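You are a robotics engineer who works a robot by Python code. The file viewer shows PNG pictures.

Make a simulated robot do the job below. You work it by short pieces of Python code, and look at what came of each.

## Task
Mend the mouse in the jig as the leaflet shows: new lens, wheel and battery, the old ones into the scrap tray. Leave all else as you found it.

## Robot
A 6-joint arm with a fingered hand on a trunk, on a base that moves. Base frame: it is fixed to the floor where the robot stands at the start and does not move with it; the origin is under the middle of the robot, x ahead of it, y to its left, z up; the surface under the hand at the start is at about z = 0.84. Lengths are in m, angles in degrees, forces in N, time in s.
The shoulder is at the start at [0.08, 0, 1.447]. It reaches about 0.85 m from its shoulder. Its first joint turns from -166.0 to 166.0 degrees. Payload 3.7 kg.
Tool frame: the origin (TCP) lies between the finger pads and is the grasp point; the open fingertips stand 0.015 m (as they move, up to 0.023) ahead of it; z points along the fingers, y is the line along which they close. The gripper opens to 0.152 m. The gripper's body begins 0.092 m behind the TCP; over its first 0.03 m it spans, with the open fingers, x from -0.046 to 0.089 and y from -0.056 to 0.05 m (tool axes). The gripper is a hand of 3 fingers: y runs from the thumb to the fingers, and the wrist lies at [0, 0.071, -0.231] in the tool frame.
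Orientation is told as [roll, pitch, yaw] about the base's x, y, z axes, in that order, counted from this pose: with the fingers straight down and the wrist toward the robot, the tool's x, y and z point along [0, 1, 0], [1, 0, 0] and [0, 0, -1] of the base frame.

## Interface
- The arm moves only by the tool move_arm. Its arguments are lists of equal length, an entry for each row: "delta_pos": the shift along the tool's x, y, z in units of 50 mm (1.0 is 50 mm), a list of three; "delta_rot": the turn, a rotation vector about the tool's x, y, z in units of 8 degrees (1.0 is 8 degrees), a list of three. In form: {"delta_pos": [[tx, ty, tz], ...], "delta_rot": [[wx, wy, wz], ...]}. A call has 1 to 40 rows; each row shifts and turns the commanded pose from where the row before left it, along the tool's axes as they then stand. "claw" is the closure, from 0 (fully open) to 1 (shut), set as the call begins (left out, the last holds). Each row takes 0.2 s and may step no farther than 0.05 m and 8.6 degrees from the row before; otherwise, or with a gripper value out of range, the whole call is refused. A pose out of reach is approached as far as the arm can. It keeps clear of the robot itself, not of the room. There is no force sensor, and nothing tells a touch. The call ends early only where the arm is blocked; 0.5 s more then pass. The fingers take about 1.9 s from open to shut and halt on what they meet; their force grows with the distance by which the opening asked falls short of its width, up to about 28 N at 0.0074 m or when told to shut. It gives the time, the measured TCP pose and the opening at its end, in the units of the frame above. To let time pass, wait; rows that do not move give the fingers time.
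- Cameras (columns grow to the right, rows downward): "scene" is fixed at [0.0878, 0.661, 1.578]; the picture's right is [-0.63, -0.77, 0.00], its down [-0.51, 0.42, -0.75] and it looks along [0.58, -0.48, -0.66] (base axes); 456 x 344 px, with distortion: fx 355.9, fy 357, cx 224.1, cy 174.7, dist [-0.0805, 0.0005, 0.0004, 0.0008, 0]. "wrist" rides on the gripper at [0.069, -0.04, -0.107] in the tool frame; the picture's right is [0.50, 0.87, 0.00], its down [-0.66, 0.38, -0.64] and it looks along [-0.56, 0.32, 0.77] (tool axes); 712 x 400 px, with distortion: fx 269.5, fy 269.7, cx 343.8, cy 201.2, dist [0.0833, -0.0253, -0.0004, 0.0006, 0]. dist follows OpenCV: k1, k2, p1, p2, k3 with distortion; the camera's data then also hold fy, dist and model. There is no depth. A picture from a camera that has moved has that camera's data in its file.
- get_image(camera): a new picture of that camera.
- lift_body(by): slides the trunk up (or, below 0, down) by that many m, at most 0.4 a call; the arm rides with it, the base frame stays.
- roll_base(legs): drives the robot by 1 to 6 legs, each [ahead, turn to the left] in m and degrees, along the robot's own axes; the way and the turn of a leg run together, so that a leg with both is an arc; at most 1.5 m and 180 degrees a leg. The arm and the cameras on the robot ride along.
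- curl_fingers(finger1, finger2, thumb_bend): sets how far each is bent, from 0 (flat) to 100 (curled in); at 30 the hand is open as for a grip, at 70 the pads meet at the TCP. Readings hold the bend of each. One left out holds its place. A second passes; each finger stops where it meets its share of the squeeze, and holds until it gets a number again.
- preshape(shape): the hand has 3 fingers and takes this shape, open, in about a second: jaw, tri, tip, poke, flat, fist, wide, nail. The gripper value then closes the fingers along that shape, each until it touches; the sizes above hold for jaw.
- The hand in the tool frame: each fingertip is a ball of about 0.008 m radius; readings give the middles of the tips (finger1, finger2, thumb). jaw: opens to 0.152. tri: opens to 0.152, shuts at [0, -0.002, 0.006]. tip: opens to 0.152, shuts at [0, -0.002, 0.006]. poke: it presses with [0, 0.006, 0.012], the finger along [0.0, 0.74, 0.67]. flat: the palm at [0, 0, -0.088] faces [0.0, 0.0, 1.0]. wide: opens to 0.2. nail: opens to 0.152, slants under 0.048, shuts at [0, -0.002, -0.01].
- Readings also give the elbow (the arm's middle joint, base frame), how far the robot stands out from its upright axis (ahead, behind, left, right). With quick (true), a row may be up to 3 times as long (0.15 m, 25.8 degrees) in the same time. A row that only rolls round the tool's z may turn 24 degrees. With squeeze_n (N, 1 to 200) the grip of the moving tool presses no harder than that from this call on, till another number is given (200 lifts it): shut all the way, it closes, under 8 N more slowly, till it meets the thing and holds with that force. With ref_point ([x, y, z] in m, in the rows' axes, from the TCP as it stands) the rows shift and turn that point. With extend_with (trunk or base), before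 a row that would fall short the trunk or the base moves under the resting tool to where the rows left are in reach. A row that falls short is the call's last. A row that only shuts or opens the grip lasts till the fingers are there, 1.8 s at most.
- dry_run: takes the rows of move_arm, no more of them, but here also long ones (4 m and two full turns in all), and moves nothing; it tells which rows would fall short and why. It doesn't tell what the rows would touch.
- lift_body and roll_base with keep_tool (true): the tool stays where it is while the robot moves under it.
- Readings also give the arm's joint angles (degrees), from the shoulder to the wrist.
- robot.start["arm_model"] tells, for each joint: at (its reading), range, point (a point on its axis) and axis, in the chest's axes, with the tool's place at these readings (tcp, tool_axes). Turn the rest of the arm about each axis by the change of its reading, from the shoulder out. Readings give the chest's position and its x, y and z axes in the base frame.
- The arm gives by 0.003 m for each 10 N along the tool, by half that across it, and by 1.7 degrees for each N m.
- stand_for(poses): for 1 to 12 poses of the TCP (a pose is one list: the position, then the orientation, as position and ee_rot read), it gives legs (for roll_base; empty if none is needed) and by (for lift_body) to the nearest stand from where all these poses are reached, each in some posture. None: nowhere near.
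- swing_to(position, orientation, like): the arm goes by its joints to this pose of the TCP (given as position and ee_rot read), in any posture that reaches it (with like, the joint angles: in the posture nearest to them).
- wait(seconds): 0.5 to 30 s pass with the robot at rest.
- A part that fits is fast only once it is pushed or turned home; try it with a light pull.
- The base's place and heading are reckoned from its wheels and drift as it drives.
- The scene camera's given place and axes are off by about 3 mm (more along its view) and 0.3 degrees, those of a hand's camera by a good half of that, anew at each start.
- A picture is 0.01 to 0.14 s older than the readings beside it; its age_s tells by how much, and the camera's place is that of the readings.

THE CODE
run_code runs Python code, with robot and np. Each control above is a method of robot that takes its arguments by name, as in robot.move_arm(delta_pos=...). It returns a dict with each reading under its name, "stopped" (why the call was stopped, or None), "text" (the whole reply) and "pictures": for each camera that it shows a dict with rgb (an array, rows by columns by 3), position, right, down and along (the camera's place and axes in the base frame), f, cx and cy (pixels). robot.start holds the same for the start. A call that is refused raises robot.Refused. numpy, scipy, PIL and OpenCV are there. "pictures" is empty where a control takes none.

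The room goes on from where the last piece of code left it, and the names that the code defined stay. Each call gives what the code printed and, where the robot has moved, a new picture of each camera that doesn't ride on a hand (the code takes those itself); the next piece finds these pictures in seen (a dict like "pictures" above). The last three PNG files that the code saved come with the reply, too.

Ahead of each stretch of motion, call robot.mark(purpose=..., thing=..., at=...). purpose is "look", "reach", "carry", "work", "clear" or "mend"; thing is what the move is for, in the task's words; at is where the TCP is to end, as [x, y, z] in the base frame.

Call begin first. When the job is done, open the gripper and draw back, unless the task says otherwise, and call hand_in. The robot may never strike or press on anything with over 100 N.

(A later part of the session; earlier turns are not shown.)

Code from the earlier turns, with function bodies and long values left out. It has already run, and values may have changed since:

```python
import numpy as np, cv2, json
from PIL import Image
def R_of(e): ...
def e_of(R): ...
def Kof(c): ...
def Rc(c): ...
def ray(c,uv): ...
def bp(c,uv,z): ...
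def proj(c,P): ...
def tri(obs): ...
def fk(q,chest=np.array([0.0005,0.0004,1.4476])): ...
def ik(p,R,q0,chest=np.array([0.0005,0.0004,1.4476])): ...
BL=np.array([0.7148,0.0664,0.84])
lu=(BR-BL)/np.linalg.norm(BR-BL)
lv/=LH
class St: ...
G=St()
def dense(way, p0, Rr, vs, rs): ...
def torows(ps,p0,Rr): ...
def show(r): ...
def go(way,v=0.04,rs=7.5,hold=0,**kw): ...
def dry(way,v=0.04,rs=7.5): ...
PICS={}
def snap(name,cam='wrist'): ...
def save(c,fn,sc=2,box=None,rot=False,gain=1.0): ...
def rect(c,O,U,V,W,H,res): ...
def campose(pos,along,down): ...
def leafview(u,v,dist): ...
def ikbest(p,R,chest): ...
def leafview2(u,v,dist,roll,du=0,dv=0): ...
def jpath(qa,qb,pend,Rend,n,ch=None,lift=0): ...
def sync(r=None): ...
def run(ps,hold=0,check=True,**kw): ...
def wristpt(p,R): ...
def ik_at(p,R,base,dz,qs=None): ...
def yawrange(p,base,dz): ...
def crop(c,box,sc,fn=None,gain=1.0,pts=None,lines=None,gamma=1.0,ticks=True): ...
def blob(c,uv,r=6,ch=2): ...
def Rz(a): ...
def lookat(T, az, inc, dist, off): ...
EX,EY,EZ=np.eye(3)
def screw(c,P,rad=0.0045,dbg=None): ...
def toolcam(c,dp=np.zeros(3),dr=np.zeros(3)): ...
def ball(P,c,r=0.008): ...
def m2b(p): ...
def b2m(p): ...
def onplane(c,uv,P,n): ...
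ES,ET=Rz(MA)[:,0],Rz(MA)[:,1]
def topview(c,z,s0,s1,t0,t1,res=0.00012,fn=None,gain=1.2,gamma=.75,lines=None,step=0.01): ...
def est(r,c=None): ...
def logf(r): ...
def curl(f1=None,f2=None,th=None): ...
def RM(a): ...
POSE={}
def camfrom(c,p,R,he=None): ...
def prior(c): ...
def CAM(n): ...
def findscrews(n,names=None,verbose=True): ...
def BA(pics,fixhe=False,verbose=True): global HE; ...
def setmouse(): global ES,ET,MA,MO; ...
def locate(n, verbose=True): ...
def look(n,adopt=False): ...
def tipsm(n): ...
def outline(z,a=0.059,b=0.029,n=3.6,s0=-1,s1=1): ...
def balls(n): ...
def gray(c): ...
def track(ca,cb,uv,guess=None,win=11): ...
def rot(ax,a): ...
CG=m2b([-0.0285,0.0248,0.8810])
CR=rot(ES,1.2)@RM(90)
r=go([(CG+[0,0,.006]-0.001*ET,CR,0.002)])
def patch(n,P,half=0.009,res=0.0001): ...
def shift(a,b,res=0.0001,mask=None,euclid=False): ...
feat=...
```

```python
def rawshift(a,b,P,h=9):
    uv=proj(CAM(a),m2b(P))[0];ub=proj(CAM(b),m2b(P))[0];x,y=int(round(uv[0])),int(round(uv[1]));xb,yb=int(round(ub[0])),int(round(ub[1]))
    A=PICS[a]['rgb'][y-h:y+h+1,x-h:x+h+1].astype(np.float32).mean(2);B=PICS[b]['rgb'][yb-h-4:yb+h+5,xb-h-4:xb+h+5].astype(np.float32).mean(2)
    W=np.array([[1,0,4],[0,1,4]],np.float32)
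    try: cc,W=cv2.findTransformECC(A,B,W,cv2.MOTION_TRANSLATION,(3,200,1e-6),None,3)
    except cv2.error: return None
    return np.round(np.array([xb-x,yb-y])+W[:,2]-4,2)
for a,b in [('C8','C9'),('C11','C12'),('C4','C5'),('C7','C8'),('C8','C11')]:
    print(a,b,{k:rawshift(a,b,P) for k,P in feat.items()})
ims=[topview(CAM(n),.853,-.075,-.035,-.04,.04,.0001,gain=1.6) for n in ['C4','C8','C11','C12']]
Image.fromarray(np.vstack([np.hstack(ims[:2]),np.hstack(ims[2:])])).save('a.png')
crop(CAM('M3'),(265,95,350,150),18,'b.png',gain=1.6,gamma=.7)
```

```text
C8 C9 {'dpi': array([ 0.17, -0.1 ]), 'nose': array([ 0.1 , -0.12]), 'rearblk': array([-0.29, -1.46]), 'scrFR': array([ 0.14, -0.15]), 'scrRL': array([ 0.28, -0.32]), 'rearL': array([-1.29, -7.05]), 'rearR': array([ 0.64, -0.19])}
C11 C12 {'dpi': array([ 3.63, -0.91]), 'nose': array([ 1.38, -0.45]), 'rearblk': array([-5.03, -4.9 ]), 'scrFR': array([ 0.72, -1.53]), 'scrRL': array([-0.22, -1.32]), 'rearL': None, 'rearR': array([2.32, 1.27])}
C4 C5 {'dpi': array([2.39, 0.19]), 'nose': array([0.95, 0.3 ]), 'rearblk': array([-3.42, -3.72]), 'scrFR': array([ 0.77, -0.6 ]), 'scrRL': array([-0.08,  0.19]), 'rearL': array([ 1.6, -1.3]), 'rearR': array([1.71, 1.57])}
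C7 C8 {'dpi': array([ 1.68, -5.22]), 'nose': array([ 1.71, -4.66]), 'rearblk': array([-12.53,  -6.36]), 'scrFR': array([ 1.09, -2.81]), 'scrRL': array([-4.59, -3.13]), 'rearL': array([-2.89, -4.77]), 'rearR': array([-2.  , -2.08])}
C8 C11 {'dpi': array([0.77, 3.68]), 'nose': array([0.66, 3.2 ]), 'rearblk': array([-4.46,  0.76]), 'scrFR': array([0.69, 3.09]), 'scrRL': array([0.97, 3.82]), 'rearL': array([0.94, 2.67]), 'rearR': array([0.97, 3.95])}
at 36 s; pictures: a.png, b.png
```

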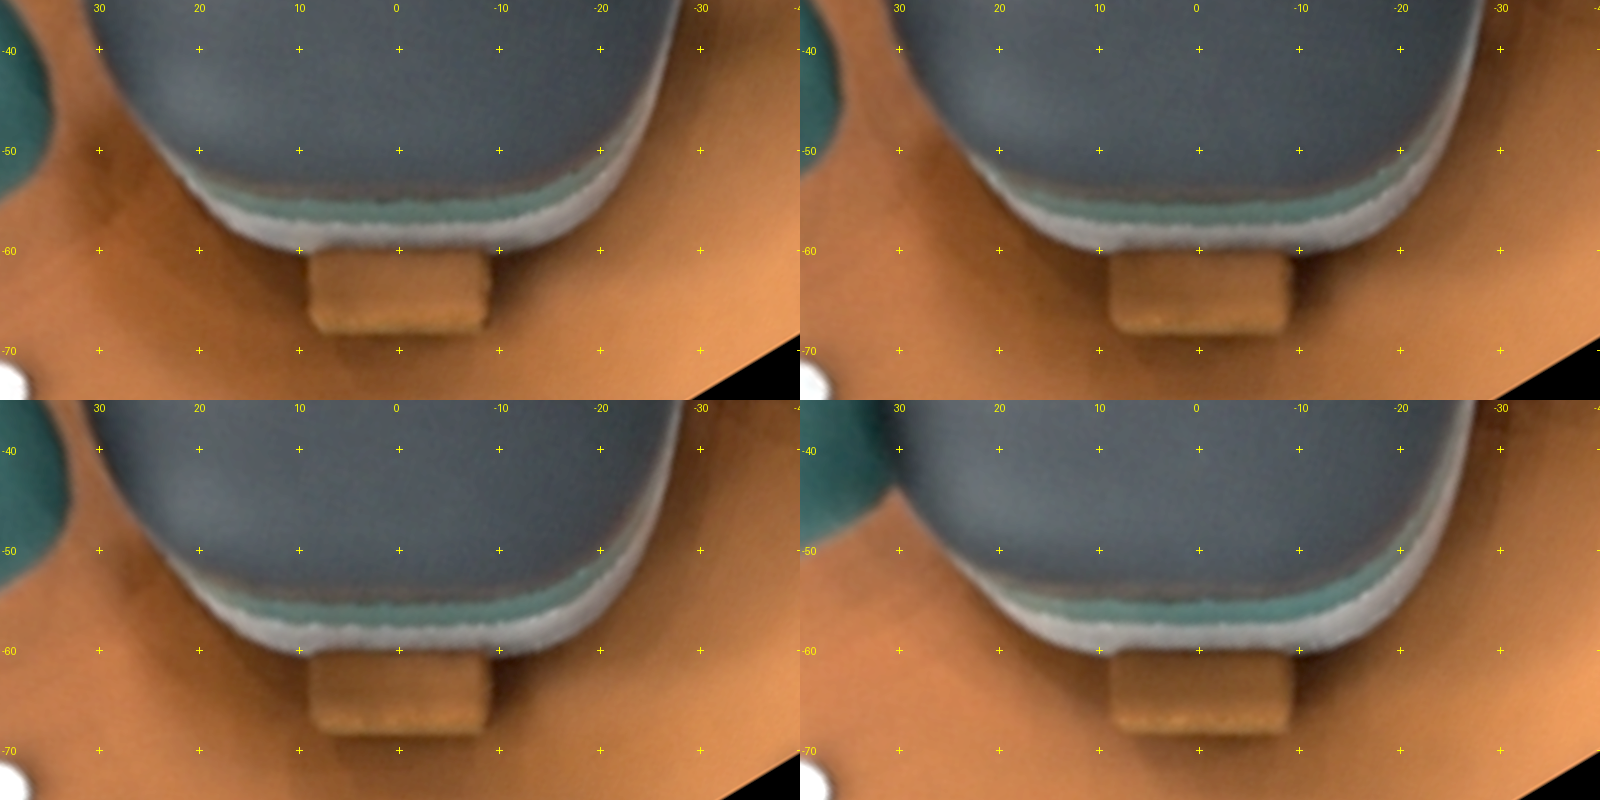

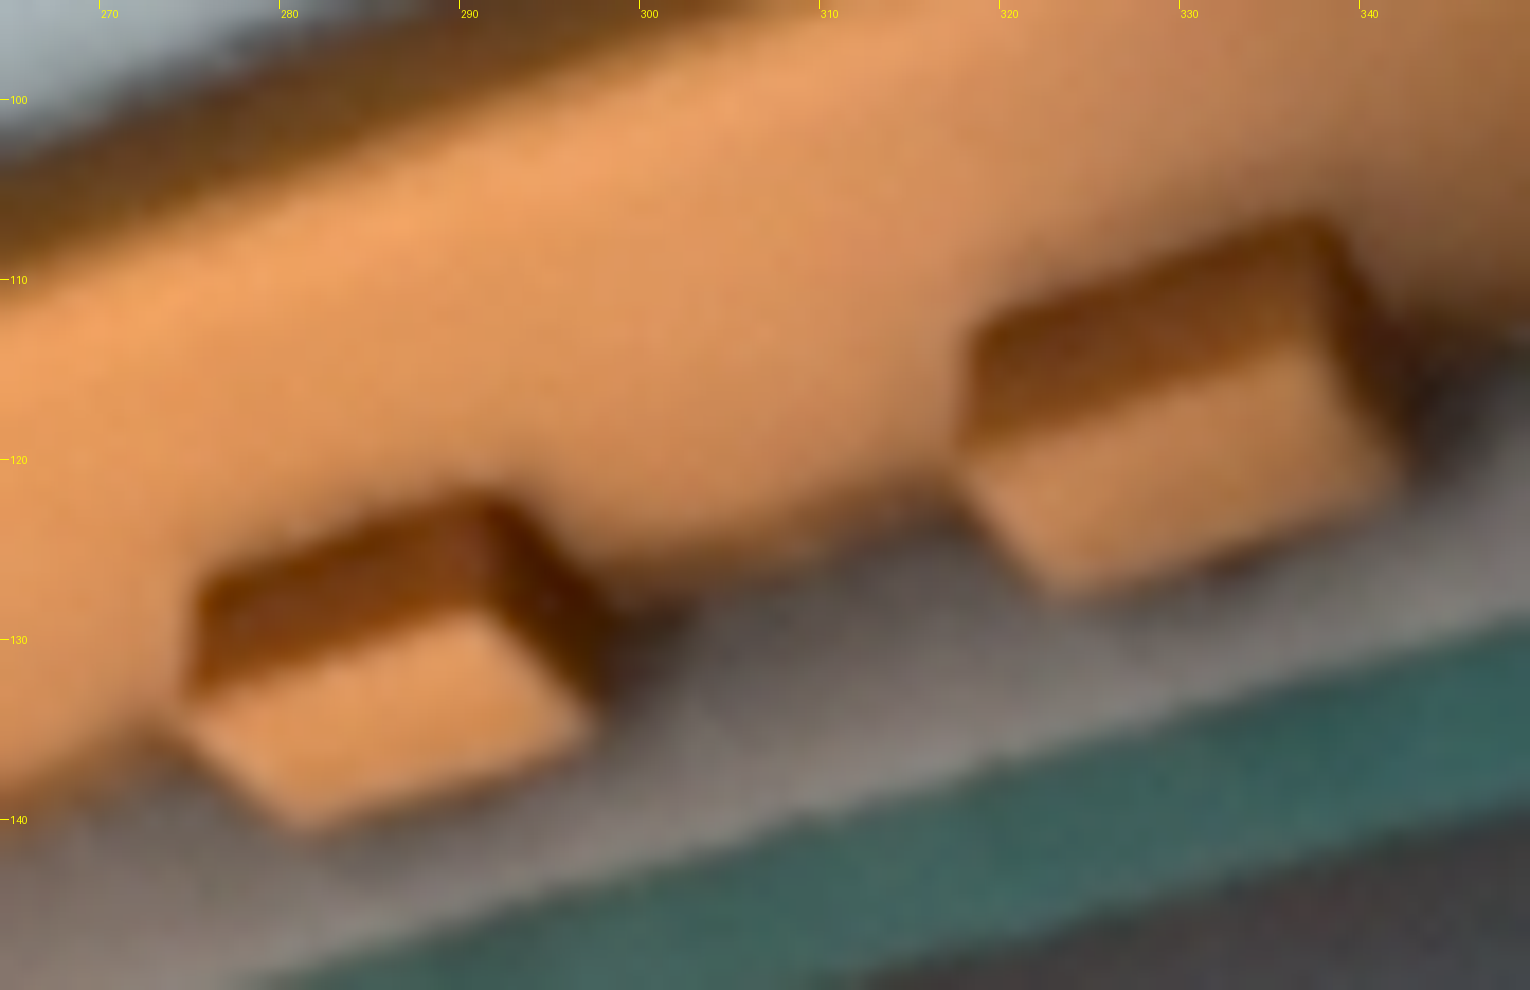

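```python
Pp=m2b([-0.0285,0.0236,0.8735])
robot.mark(purpose='mend',thing='mouse',at=Pp.tolist())
r=go([(Pp+[0,0,.008],CR,0.003),(Pp,CR,0.002)]);logf(r)
c=look('C14');print(tipsm('C14'))
crop(CAM('C14'),(160,30,450,280),5,'a.png',gain=1.5,gamma=.8,lines=[m2b(outline(0.867))])
```

```text
t 37.8 pos [0.5369, 0.0864, 0.8776] rot [-0.1, -0.7, 100.4] w 0.0486 q [54.8, 4.6, 0.0, 92.9, -37.8, -86.5, -106.1] chest 1.4477 stopped None
  err mm [0.6 0.8 4.1] deg [-0.47 -0.19  0.1 ] tips [[0.0121, 0.0071, 0.0081], [-0.0158, 0.009, 0.0085], [0.0, -0.0559, 0.007]] bend [67.0, 63.0, 46.0]
[(67.0, np.float64(0.014), 0.0081), (63.0, np.float64(0.0182), 0.0085), (46.0, np.float64(0.0559), 0.007)]
C14 {'jRL': array([-0.3,  0.1])}
 located C14 corr [-0.1  0.1  0.   0.   0.  -0. ] cost 0.1 mouse frame [-0.0286  0.0241  0.8774] rot [-0.1  -0.71 90.09] off G [-0.2  0.5  3.9]
[[-0.0407  0.0313  0.8694]
 [-0.0128  0.0332  0.8691]
 [-0.0285 -0.0317  0.8697]]
at 38 s; pictures: scene, a.png
```

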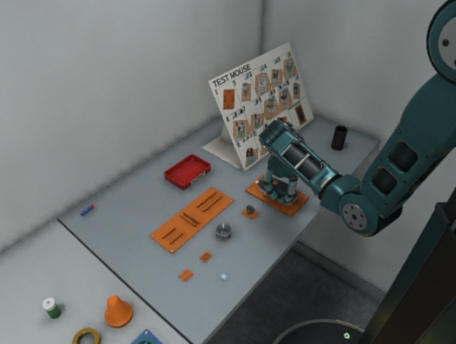

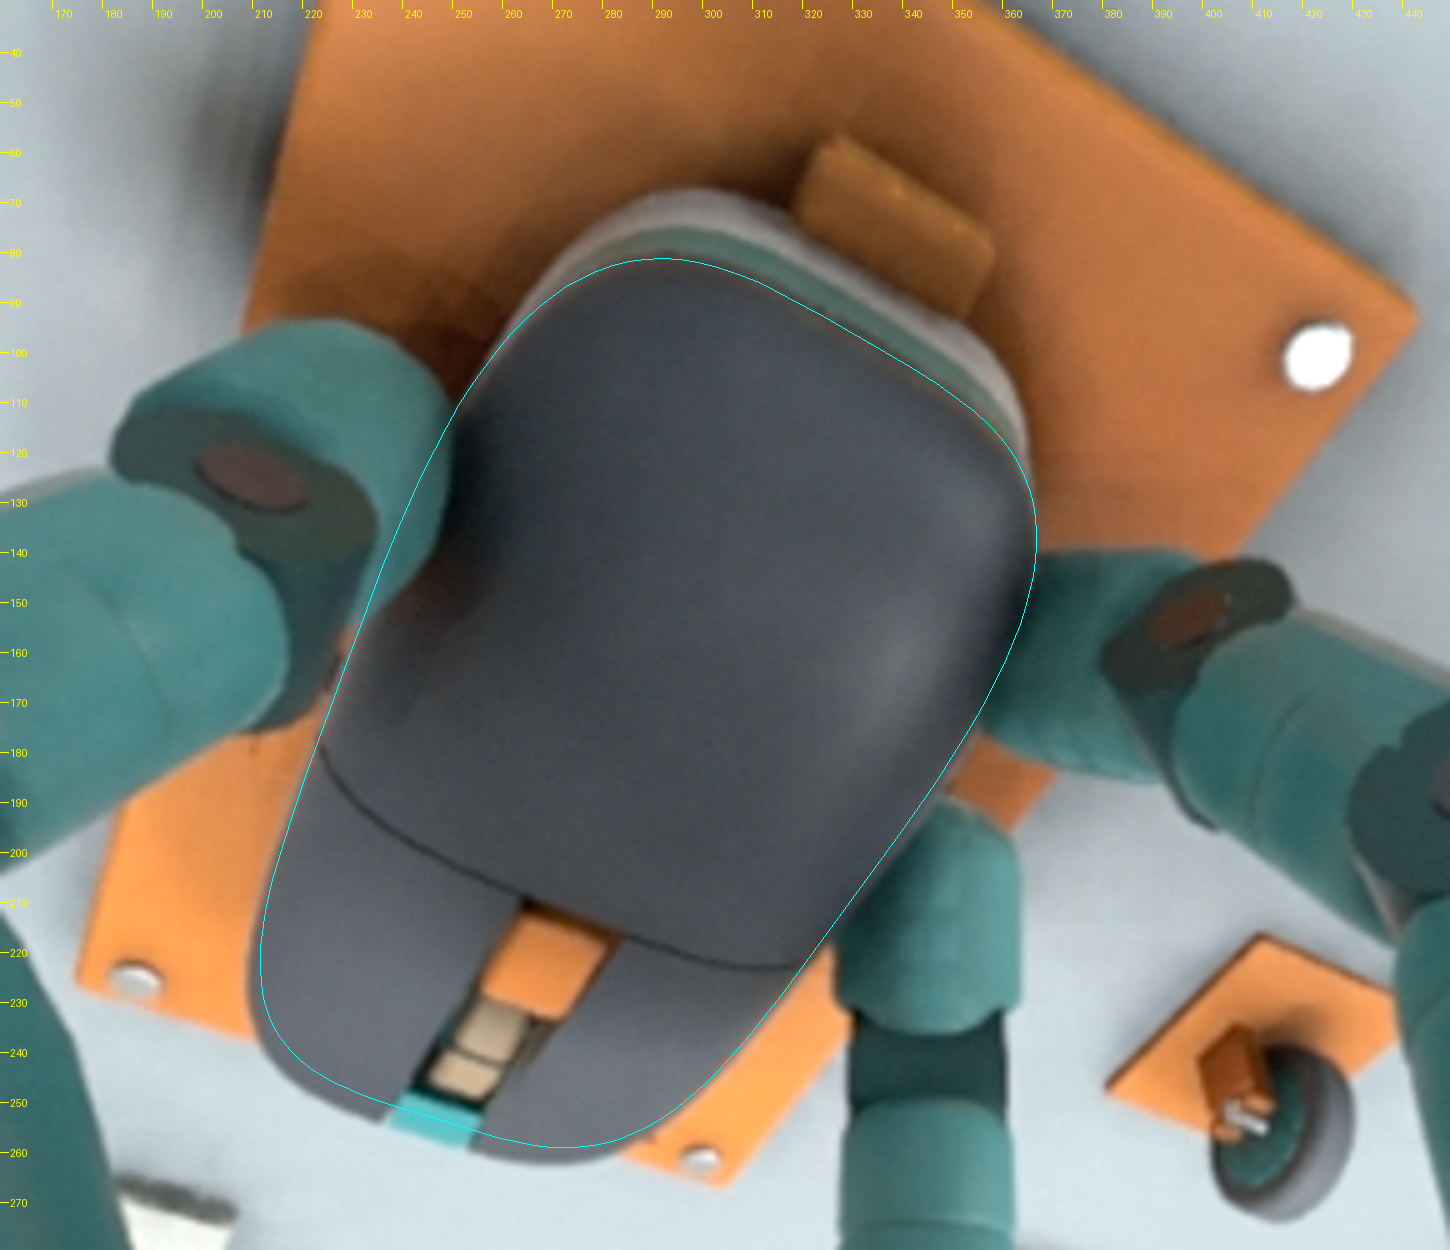

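```python
Pq=m2b([-0.0285,0.0241,0.8820])
robot.mark(purpose='work',thing='mouse cover',at=Pq.tolist())
r=go([(Pq,CR,0.002)]);logf(r)
c=look('C15');print(tipsm('C15'))
crop(CAM('C15'),(160,30,450,280),5,'a.png',gain=1.5,gamma=.8,lines=[m2b(outline(0.867))])
for a,b in [('C14','C15')]:
    print(a,b,{k:rawshift(a,b,P) for k,P in feat.items()})
```

```text
t 39.1 pos [0.5359, 0.0862, 0.8824] rot [0.2, -1.1, 100.5] w 0.0478 q [55.0, 4.5, 0.0, 93.9, -37.4, -87.4, -107.1] chest 1.4476 stopped None
  err mm [-0.3  0.1  0.4] deg [-0.13  0.18  0.21] tips [[0.0121, 0.0071, 0.0081], [-0.0175, 0.0097, 0.009], [0.0005, -0.0548, 0.005]] bend [66.0, 63.0, 45.0]
[(66.0, np.float64(0.014), 0.0081), (63.0, np.float64(0.02), 0.009), (45.0, np.float64(0.0548), 0.005)]
C15 {'jRL': array([-0.4, -0.6])}
 located C15 corr [ 0.   0.3  0.1  0.1  0.1 -0.1] cost 0.4 mouse frame [-0.0287  0.0237  0.8812] rot [ 0.08 -1.15 90.14] off G [-0.1 -0.4 -0.8]
[[-0.0408  0.031   0.8733]
 [-0.0113  0.0337  0.8724]
 [-0.0291 -0.031   0.8751]]
C14 C15 {'dpi': array([2.15, 0.26]), 'nose': array([1.42, 0.04]), 'rearblk': array([ 2.96, -0.5 ]), 'scrFR': array([ 1.21, -2.81]), 'scrRL': array([-1.88, -2.68]), 'rearL': array([-0.43, -3.33]), 'rearR': array([-0.35,  1.07])}
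at 39 s; pictures: scene, a.png
```

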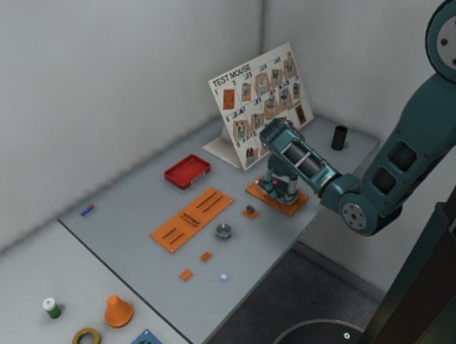

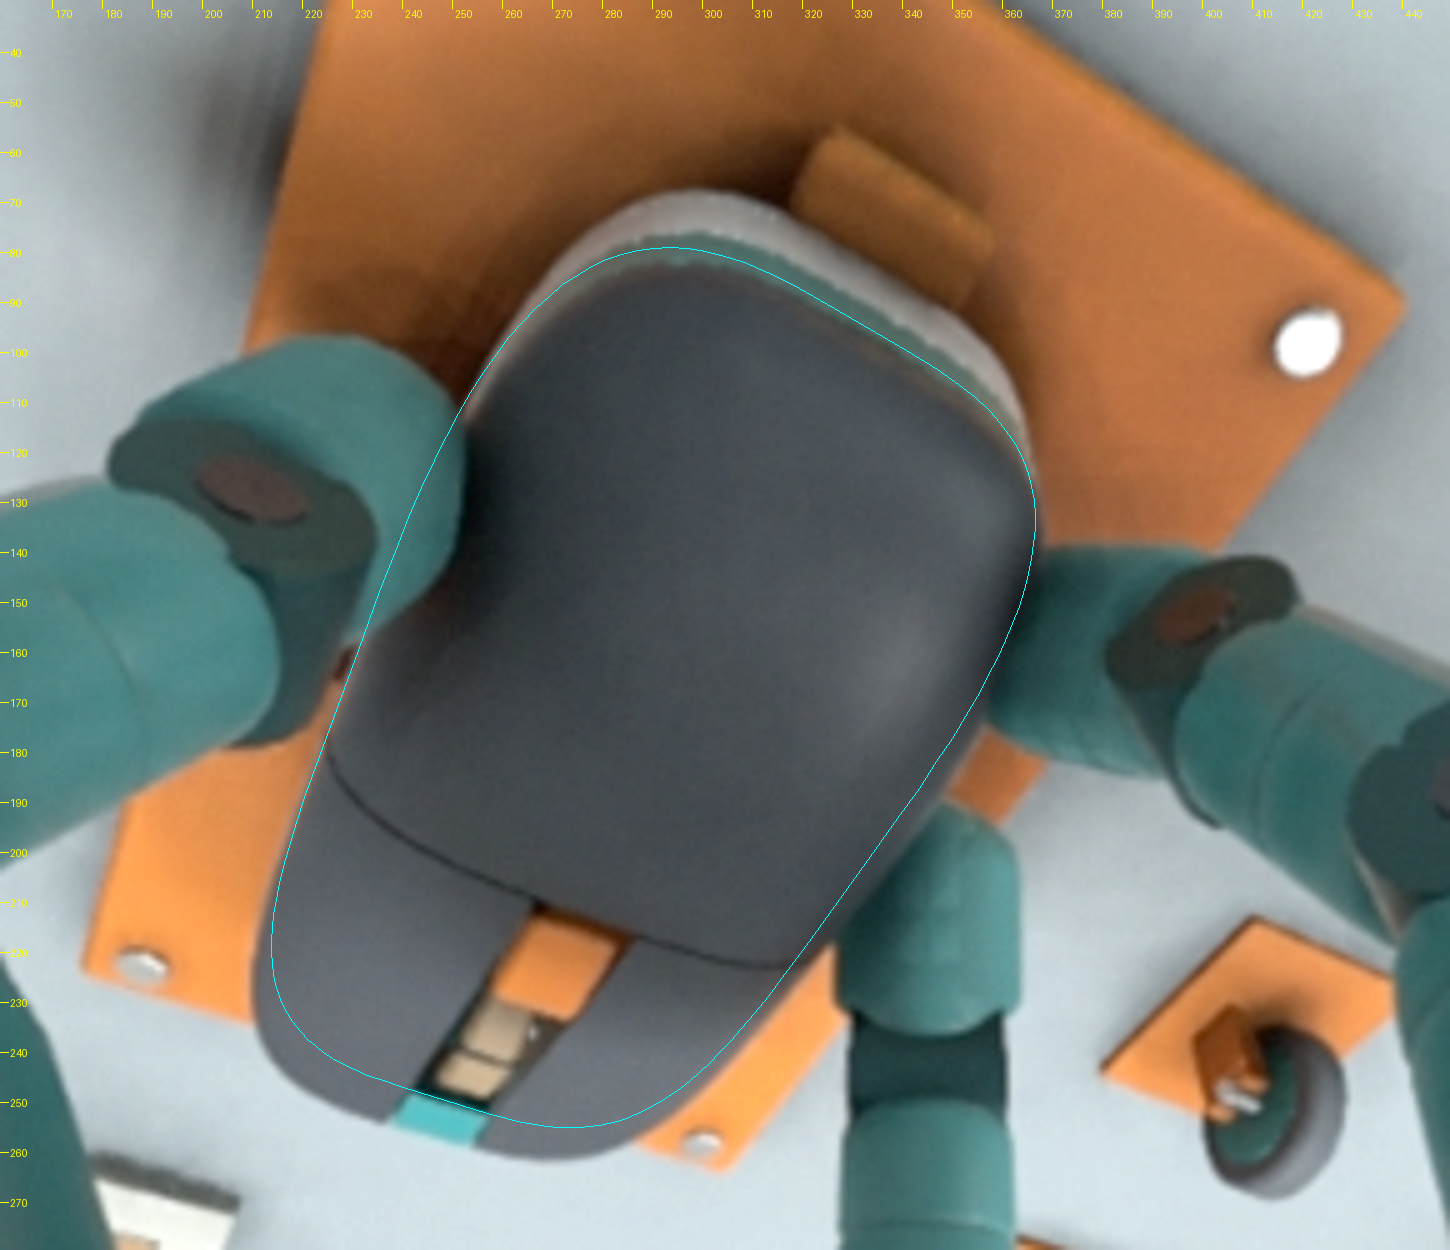

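```python
def leaf(n,u0,v1,W,H,res=0.00009,gain=1.5):
    a=rect(PICS[n],BL+lu*u0+lv*v1,lu,-lv,W,H,res).astype(float)*gain
    b=cv2.GaussianBlur(a,(0,0),9);return np.clip(a+0.9*(a-b),0,255).astype(np.uint8)
Image.fromarray(np.hstack([leaf('L1',0.327,0.185,0.084,0.093),leaf('L2',0.327,0.185,0.084,0.093)])).save('a.png')
Image.fromarray(np.hstack([leaf('L3',0.0,0.092,0.084,0.093),leaf('L2',0.08,0.092,0.084,0.093)])).save('b.png')
Image.fromarray(np.hstack([leaf('L2',0.163,0.277,0.084,0.093),leaf('L2',0.163,0.185,0.084,0.093)])).save('c.png')
```

```text
at 39 s; pictures: a.png, b.png, c.png
```

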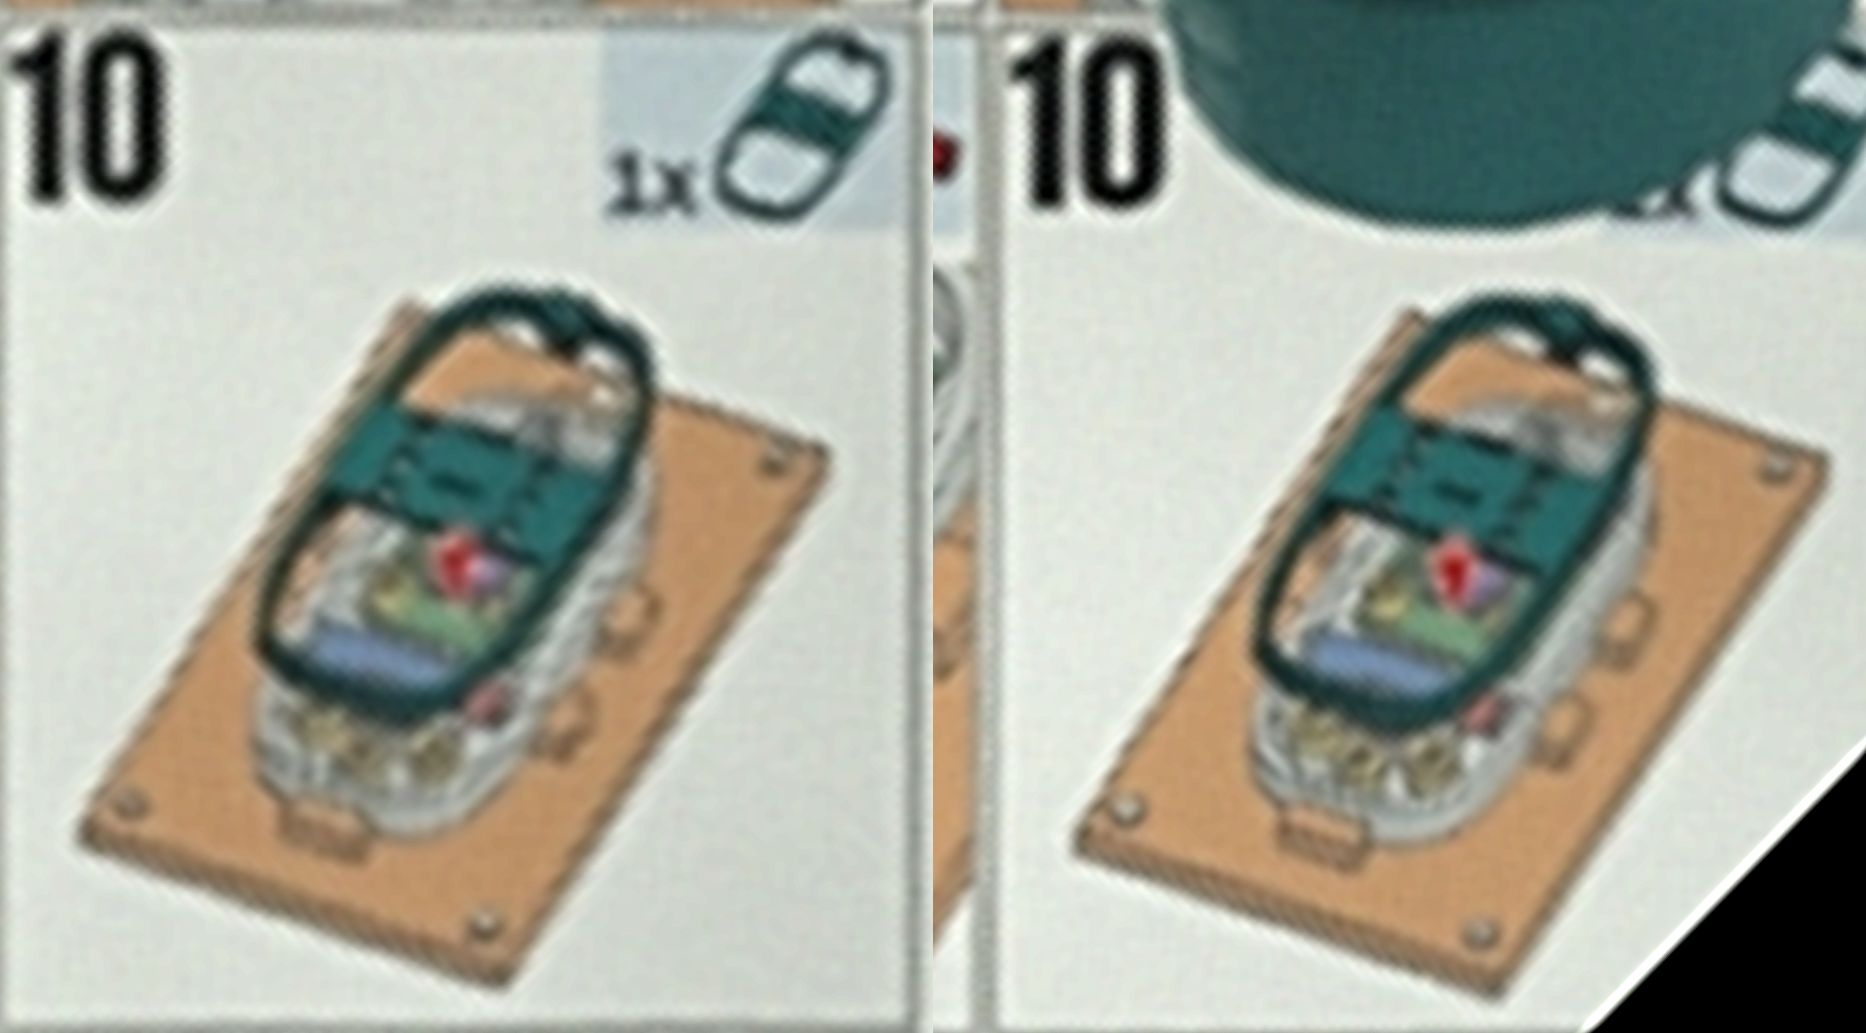

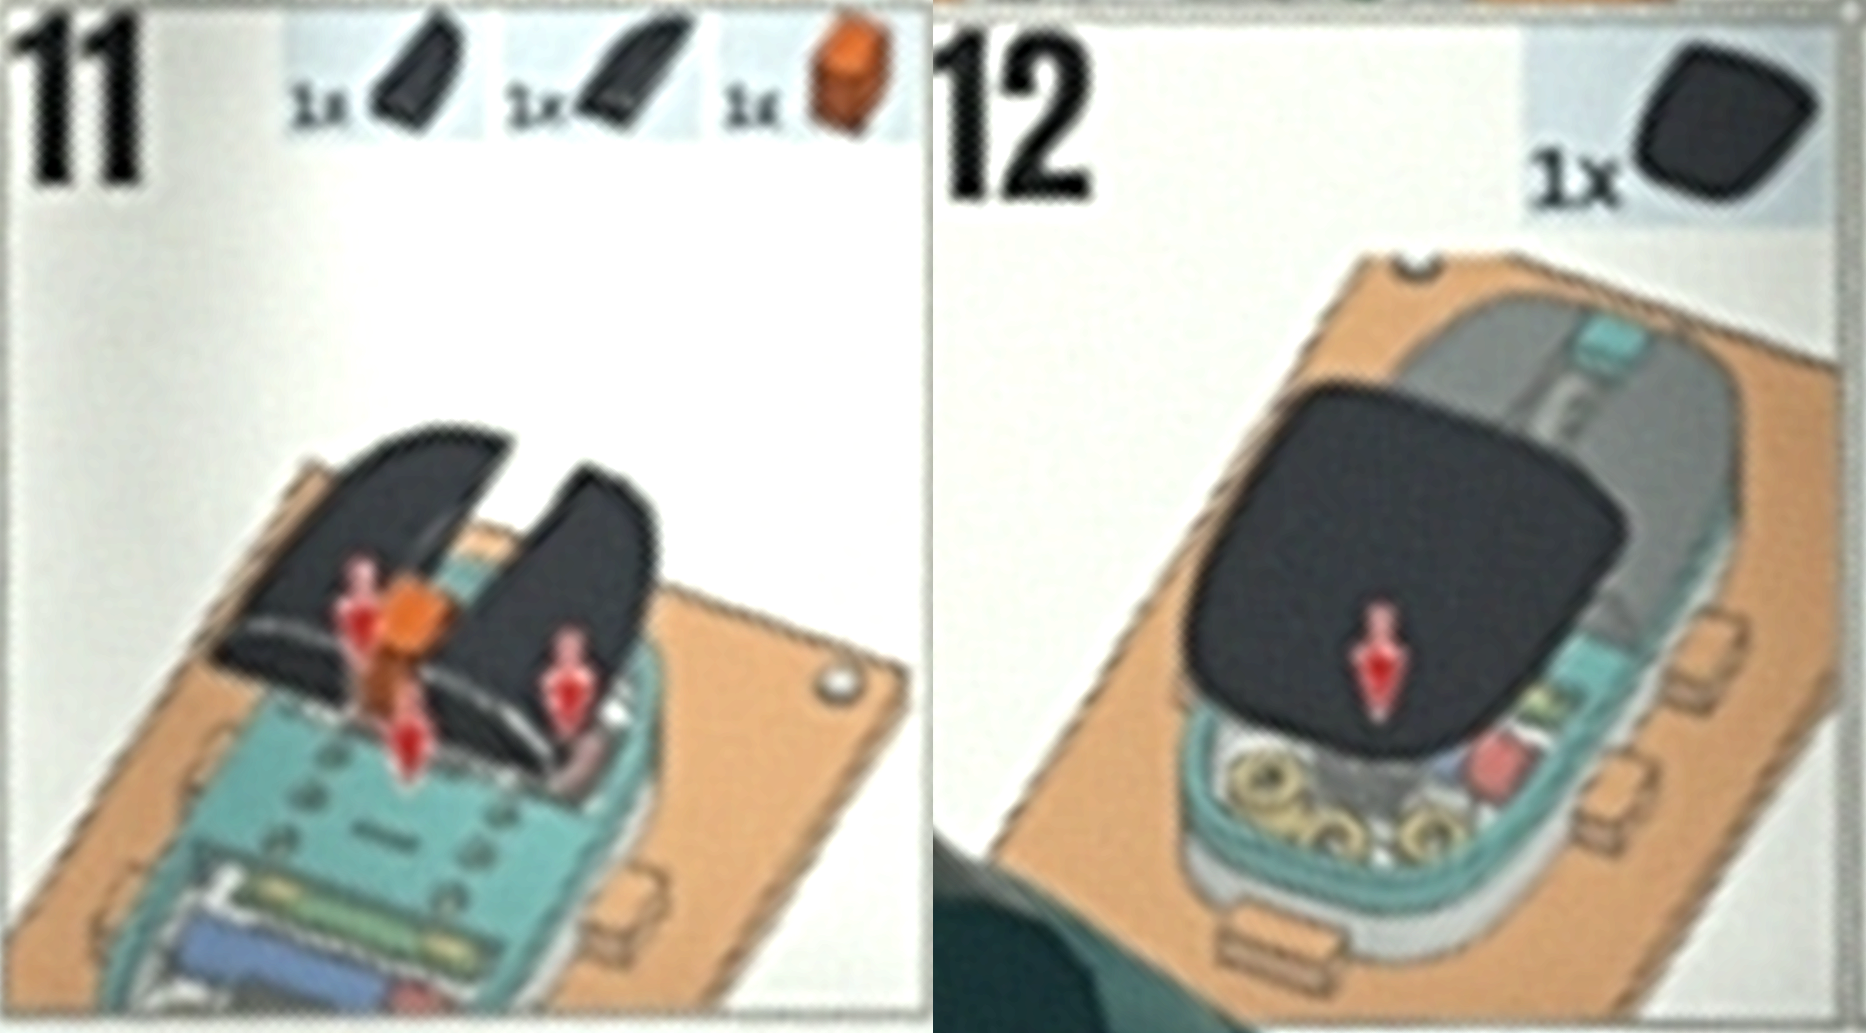

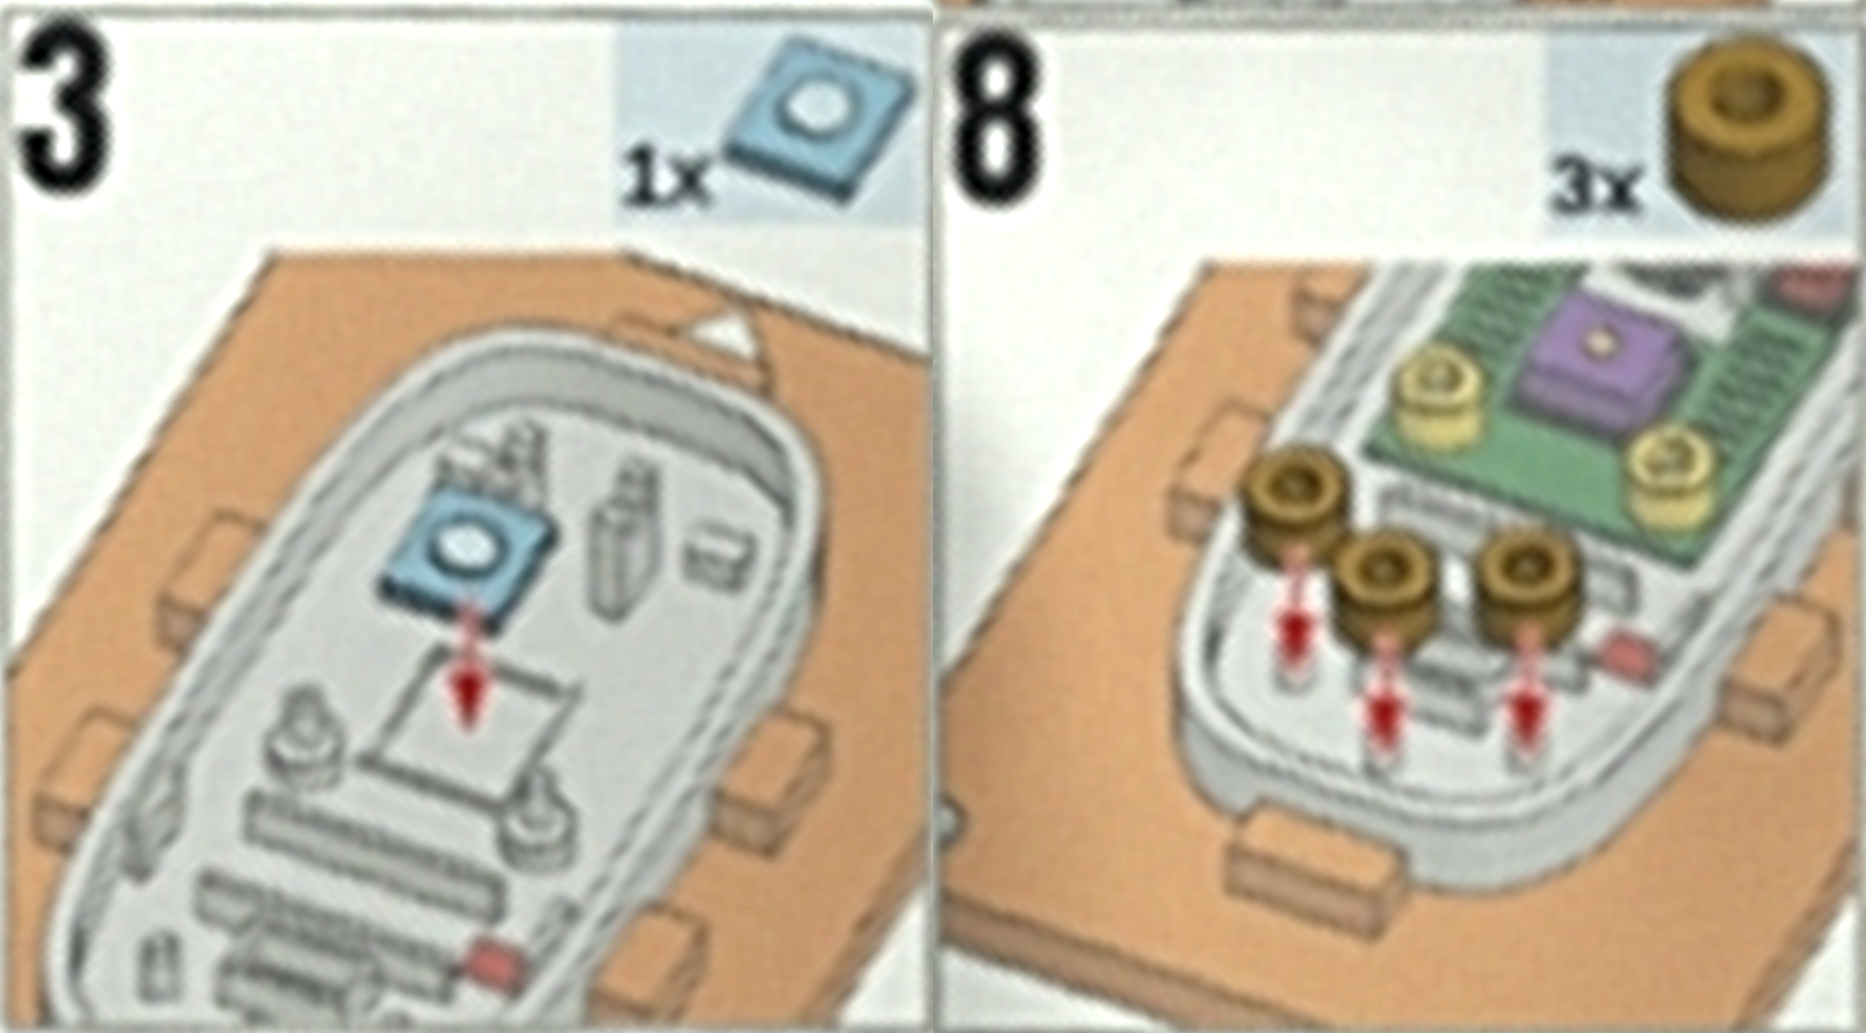

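```python
Pd=m2b([-0.0285,0.0241,0.8780])
robot.mark(purpose='mend',thing='mouse cover',at=Pd.tolist())
go([(Pd,CR,0.002)])
r=curl(58,58,39)
def poseB(Pm,tau,a=60,rp=0.040,fing=1,zt=0.007):
    # Pm: pinch midpoint (mouse frame); the free finger points along +s (tau>0 raises it)
    u=[np.array([.866,.5,0]),np.array([-.866,.5,0]),np.array([0,-1.,0])][fing]
    R0_=RM(a);f=R0_@u;R=rot(np.cross(f,EZ),tau)@R0_
    return m2b(Pm)-R@(-0.5*rp*u+[0,0,zt]),R
B0=poseB([-0.025,0,0.8745],18);Bh=(B0[0]+[0,0,0.022],B0[1]);print(b2m(B0[0]),e_of(B0[1]))
up=(G.p+[0,0,0.018],G.R)
dry([up,Bh,B0,poseB([-0.025,0,0.88],6)])
```

```text
t 39.8 pos [0.5366, 0.085, 0.8788] rot [0.1, -1.1, 100.5] w 0.0478 q [55.0, 4.5, 0.0, 93.3, -37.4, -86.8, -106.6] chest 1.4474 stopped None
  err mm [ 0.4 -1.1  0.8] deg [-0.12  0.08  0.21] tips [[0.0121, 0.0071, 0.0081], [-0.0175, 0.0097, 0.009], [0.0005, -0.0548, 0.005]] bend [66.0, 63.0, 45.0]
t 41.0 pos [0.5355, 0.085, 0.8778] rot [0.1, -1.1, 100.5] w 0.0731 q [55.0, 4.5, 0.0, 93.1, -37.5, -86.6, -106.4] chest 1.4469 stopped None
  err mm [-0.7 -1.1 -0.2] deg [-0.12  0.08  0.21] tips [[0.0267, 0.0158, 0.0073], [-0.0284, 0.0166, 0.0063], [0.0, -0.0682, 0.0055]] bend [58.0, 57.0, 41.0]
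[(58.0, np.float64(0.031), 0.0073), (57.0, np.float64(0.0329), 0.0063), (41.0, np.float64(0.0682), 0.0055)]
[-0.0081  0.      0.8873] [-15.7155  -8.8883  71.5257]
9 every row is in reach
fingertips at the last pose, as now bent (base frame): [[0.544, 0.09, 0.881], [0.596, 0.072, 0.886], [0.541, 0.002, 0.88]]
at 41 s; pictures: scene
```

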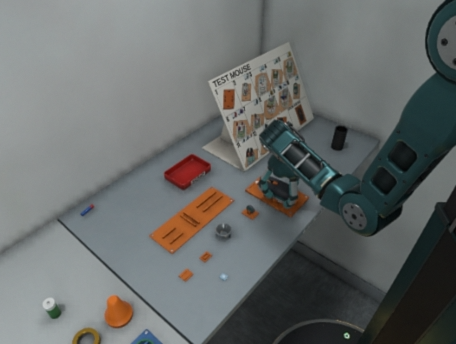

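```python
robot.mark(purpose='mend',thing='mouse cover',at=B0[0].tolist())
go([(G.p+[0,0,0.02],G.R,0.02),(B0[0]+[0,0,0.02],B0[1],0.02)])
r=curl(48,61.5,48)
c=look('D0');print(tipsm('D0'));save(c,'b.png',2,gain=1.3)
crop(CAM('D0'),(200,30,490,280),5,'a.png',gain=1.5,gamma=.8,lines=[m2b(outline(0.867))]+balls('D0'))
```

```text
t 42.5 pos [0.5611, 0.0659, 0.9092] rot [-15.7, -9.0, 71.2] w 0.0741 q [60.7, 3.6, 0.0, 100.6, -33.2, -94.5, -80.3] chest 1.4469 stopped None
  err mm [ 0.5 -0.1  1.9] deg [ 0.11 -0.02 -0.32] tips [[0.0284, 0.0155, 0.0058], [-0.0276, 0.0162, 0.0058], [0.0, -0.0682, 0.0055]] bend [57.0, 57.0, 41.0]
t 43.4 pos [0.561, 0.0659, 0.9093] rot [-15.7, -8.9, 71.3] w 0.0715 q [60.7, 3.6, 0.0, 100.6, -33.2, -94.5, -80.4] chest 1.4469 stopped None
  err mm [ 0.4 -0.1  2. ] deg [ 0.02  0.01 -0.22] tips [[0.0432, 0.0249, 0.0064], [-0.0219, 0.0126, 0.0063], [0.0005, -0.0498, 0.0053]] bend [48.0, 61.0, 48.0]
[(48.0, np.float64(0.0499), 0.0064), (61.0, np.float64(0.0253), 0.0063), (48.0, np.float64(0.0498), 0.0053)]
D0 {'r1': array([-0.4,  0. ])}
 located D0 corr [-0.1  0.2  0.   0.2  0.   0.3] cost 0.2 mouse frame [-0.0079 -0.0002  0.909 ] rot [-15.7   -8.88  61.1 ] off G [ 0.3 -0.2  1.6]
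[[-0.0296  0.043   0.8952]
 [ 0.0181 -0.0003  0.9108]
 [-0.0305 -0.0431  0.8961]]
at 43 s; pictures: scene, b.png, a.png
```

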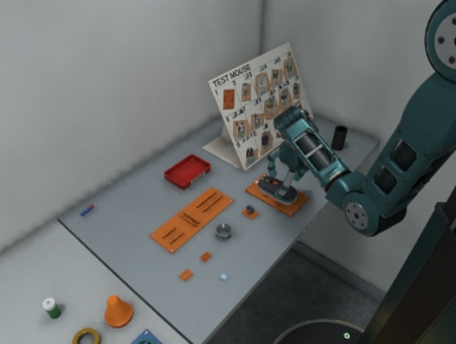

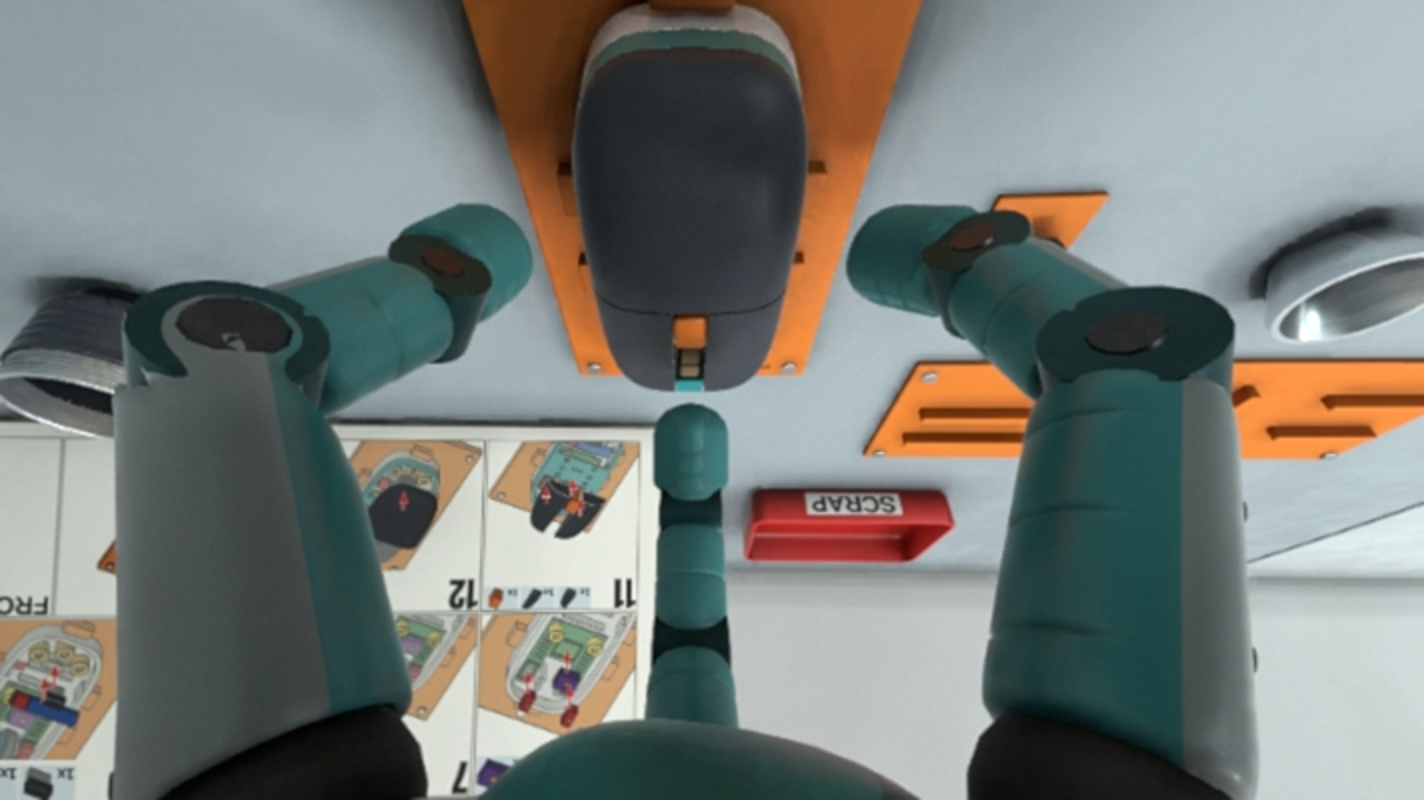

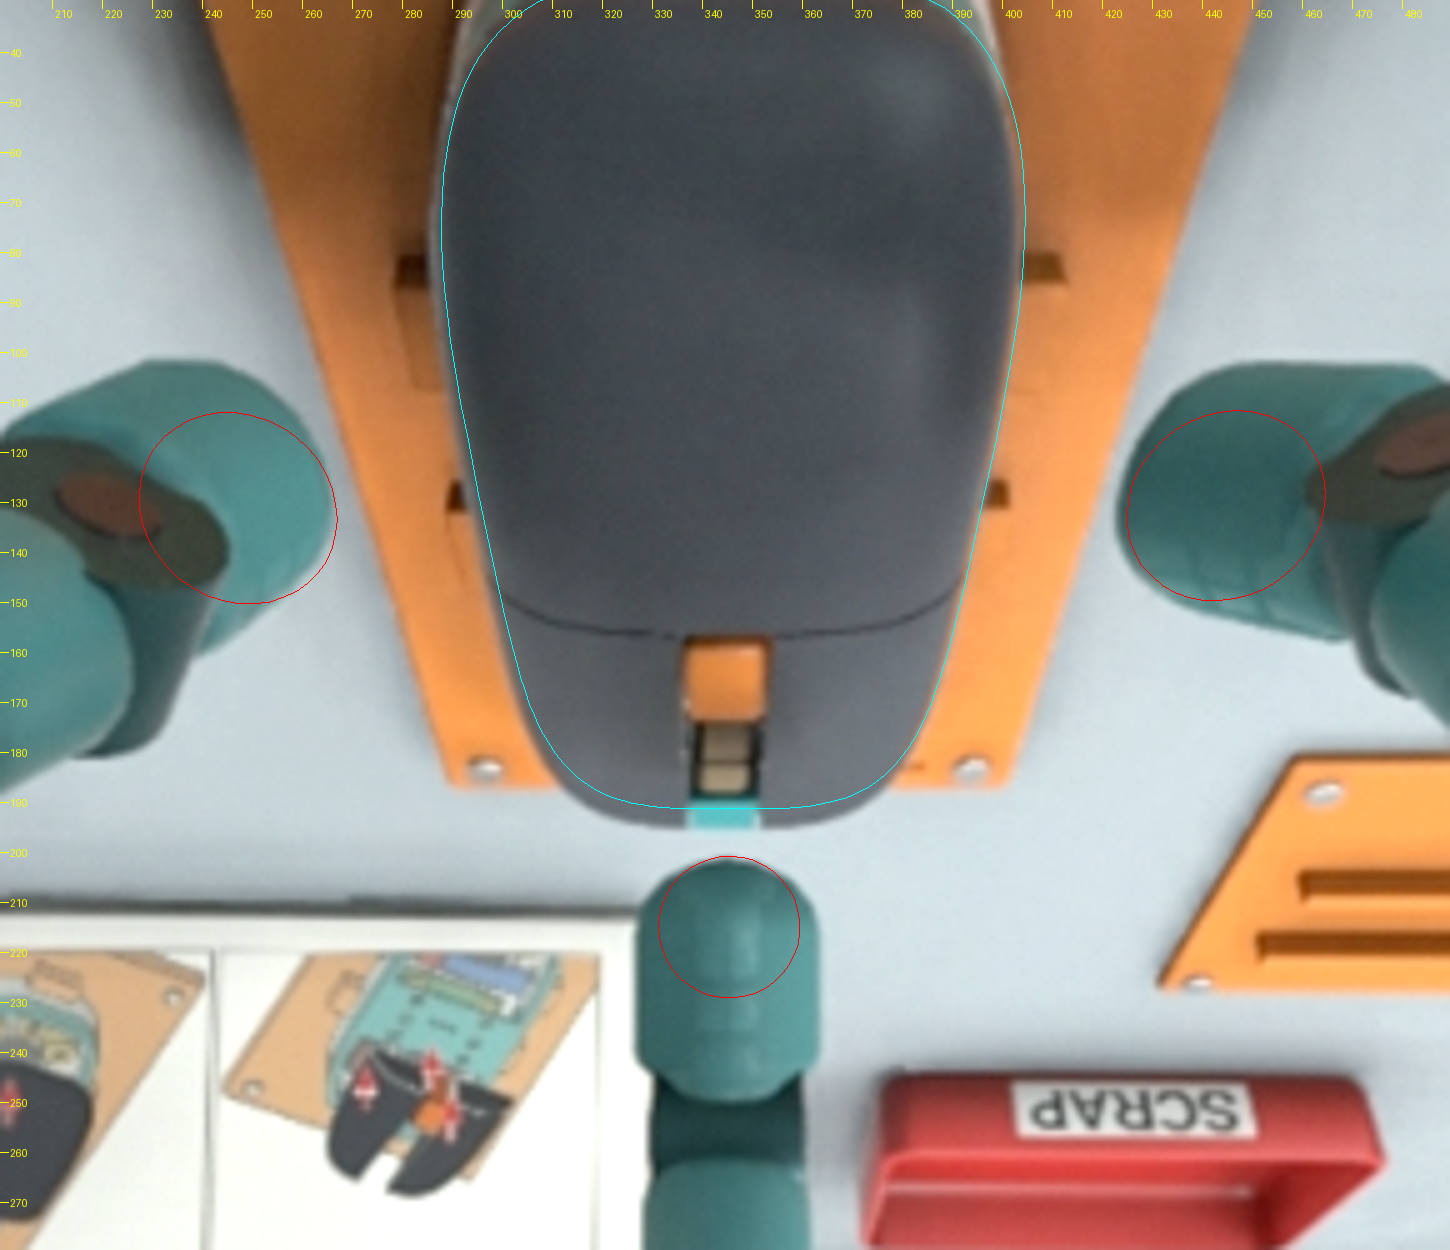

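```python
G.p,G.R=POSE['D0'][0].copy(),POSE['D0'][1].copy()
B0=poseB([-0.026,-0.0005,0.8742],18)
go([(B0[0]+[0,0,.005],B0[1],0.01),(B0[0],B0[1],0.003)])
c=look('D1');print(tipsm('D1'))
crop(CAM('D1'),(200,10,490,260),5,'a.png',gain=1.5,gamma=.8,lines=[m2b(outline(0.867))]+balls('D1'))
r=curl(56,None,56)
c=look('D2');print(tipsm('D2'))
crop(CAM('D2'),(200,10,490,260),5,'b.png',gain=1.5,gamma=.8,lines=[m2b(outline(0.867))]+balls('D2'))
```

```text
t 44.6 pos [0.5604, 0.0645, 0.888] rot [-15.8, -8.9, 71.4] w 0.0717 q [61.0, 3.1, 0.0, 96.5, -33.0, -90.3, -78.1] chest 1.4489 stopped None
  err mm [ 0.7 -0.8  1. ] deg [-0.02 -0.08 -0.14] tips [[0.0432, 0.0249, 0.0064], [-0.0219, 0.0126, 0.0063], [0.0005, -0.0498, 0.0053]] bend [48.0, 61.0, 48.0]
D1 {}
 located D1 corr [0. 0. 0. 0. 0. 0.] cost 0.0 mouse frame [-0.0089 -0.0019  0.8875] rot [-15.91  -8.95  61.06] off G [ 0.5 -1.4  0.4]
[[-0.0305  0.0413  0.8736]
 [ 0.017  -0.0021  0.8894]
 [-0.0315 -0.0447  0.8745]]
t 45.9 pos [0.5599, 0.0641, 0.8881] rot [-15.8, -8.9, 71.3] w 0.0491 q [61.0, 3.2, 0.0, 96.5, -33.1, -90.5, -78.2] chest 1.4488 stopped None
  err mm [ 0.2 -1.2  1.1] deg [-0.02 -0.08 -0.24] tips [[0.033, 0.0186, 0.0073], [-0.0219, 0.0126, 0.0063], [0.0001, -0.0353, 0.0066]] bend [54.0, 61.0, 56.0]
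[(54.0, np.float64(0.0379), 0.0073), (61.0, np.float64(0.0253), 0.0063), (56.0, np.float64(0.0353), 0.0066)]
D2 {}
 located D2 corr [0. 0. 0. 0. 0. 0.] cost 0.0 mouse frame [-0.0096 -0.0015  0.8875] rot [-15.78  -8.91  61.03] off G [-0.3 -1.   0.5]
[[-0.0255  0.0312  0.8746]
 [ 0.0164 -0.0016  0.8894]
 [-0.0245 -0.0319  0.8758]]
at 46 s; pictures: scene, a.png, b.png
```

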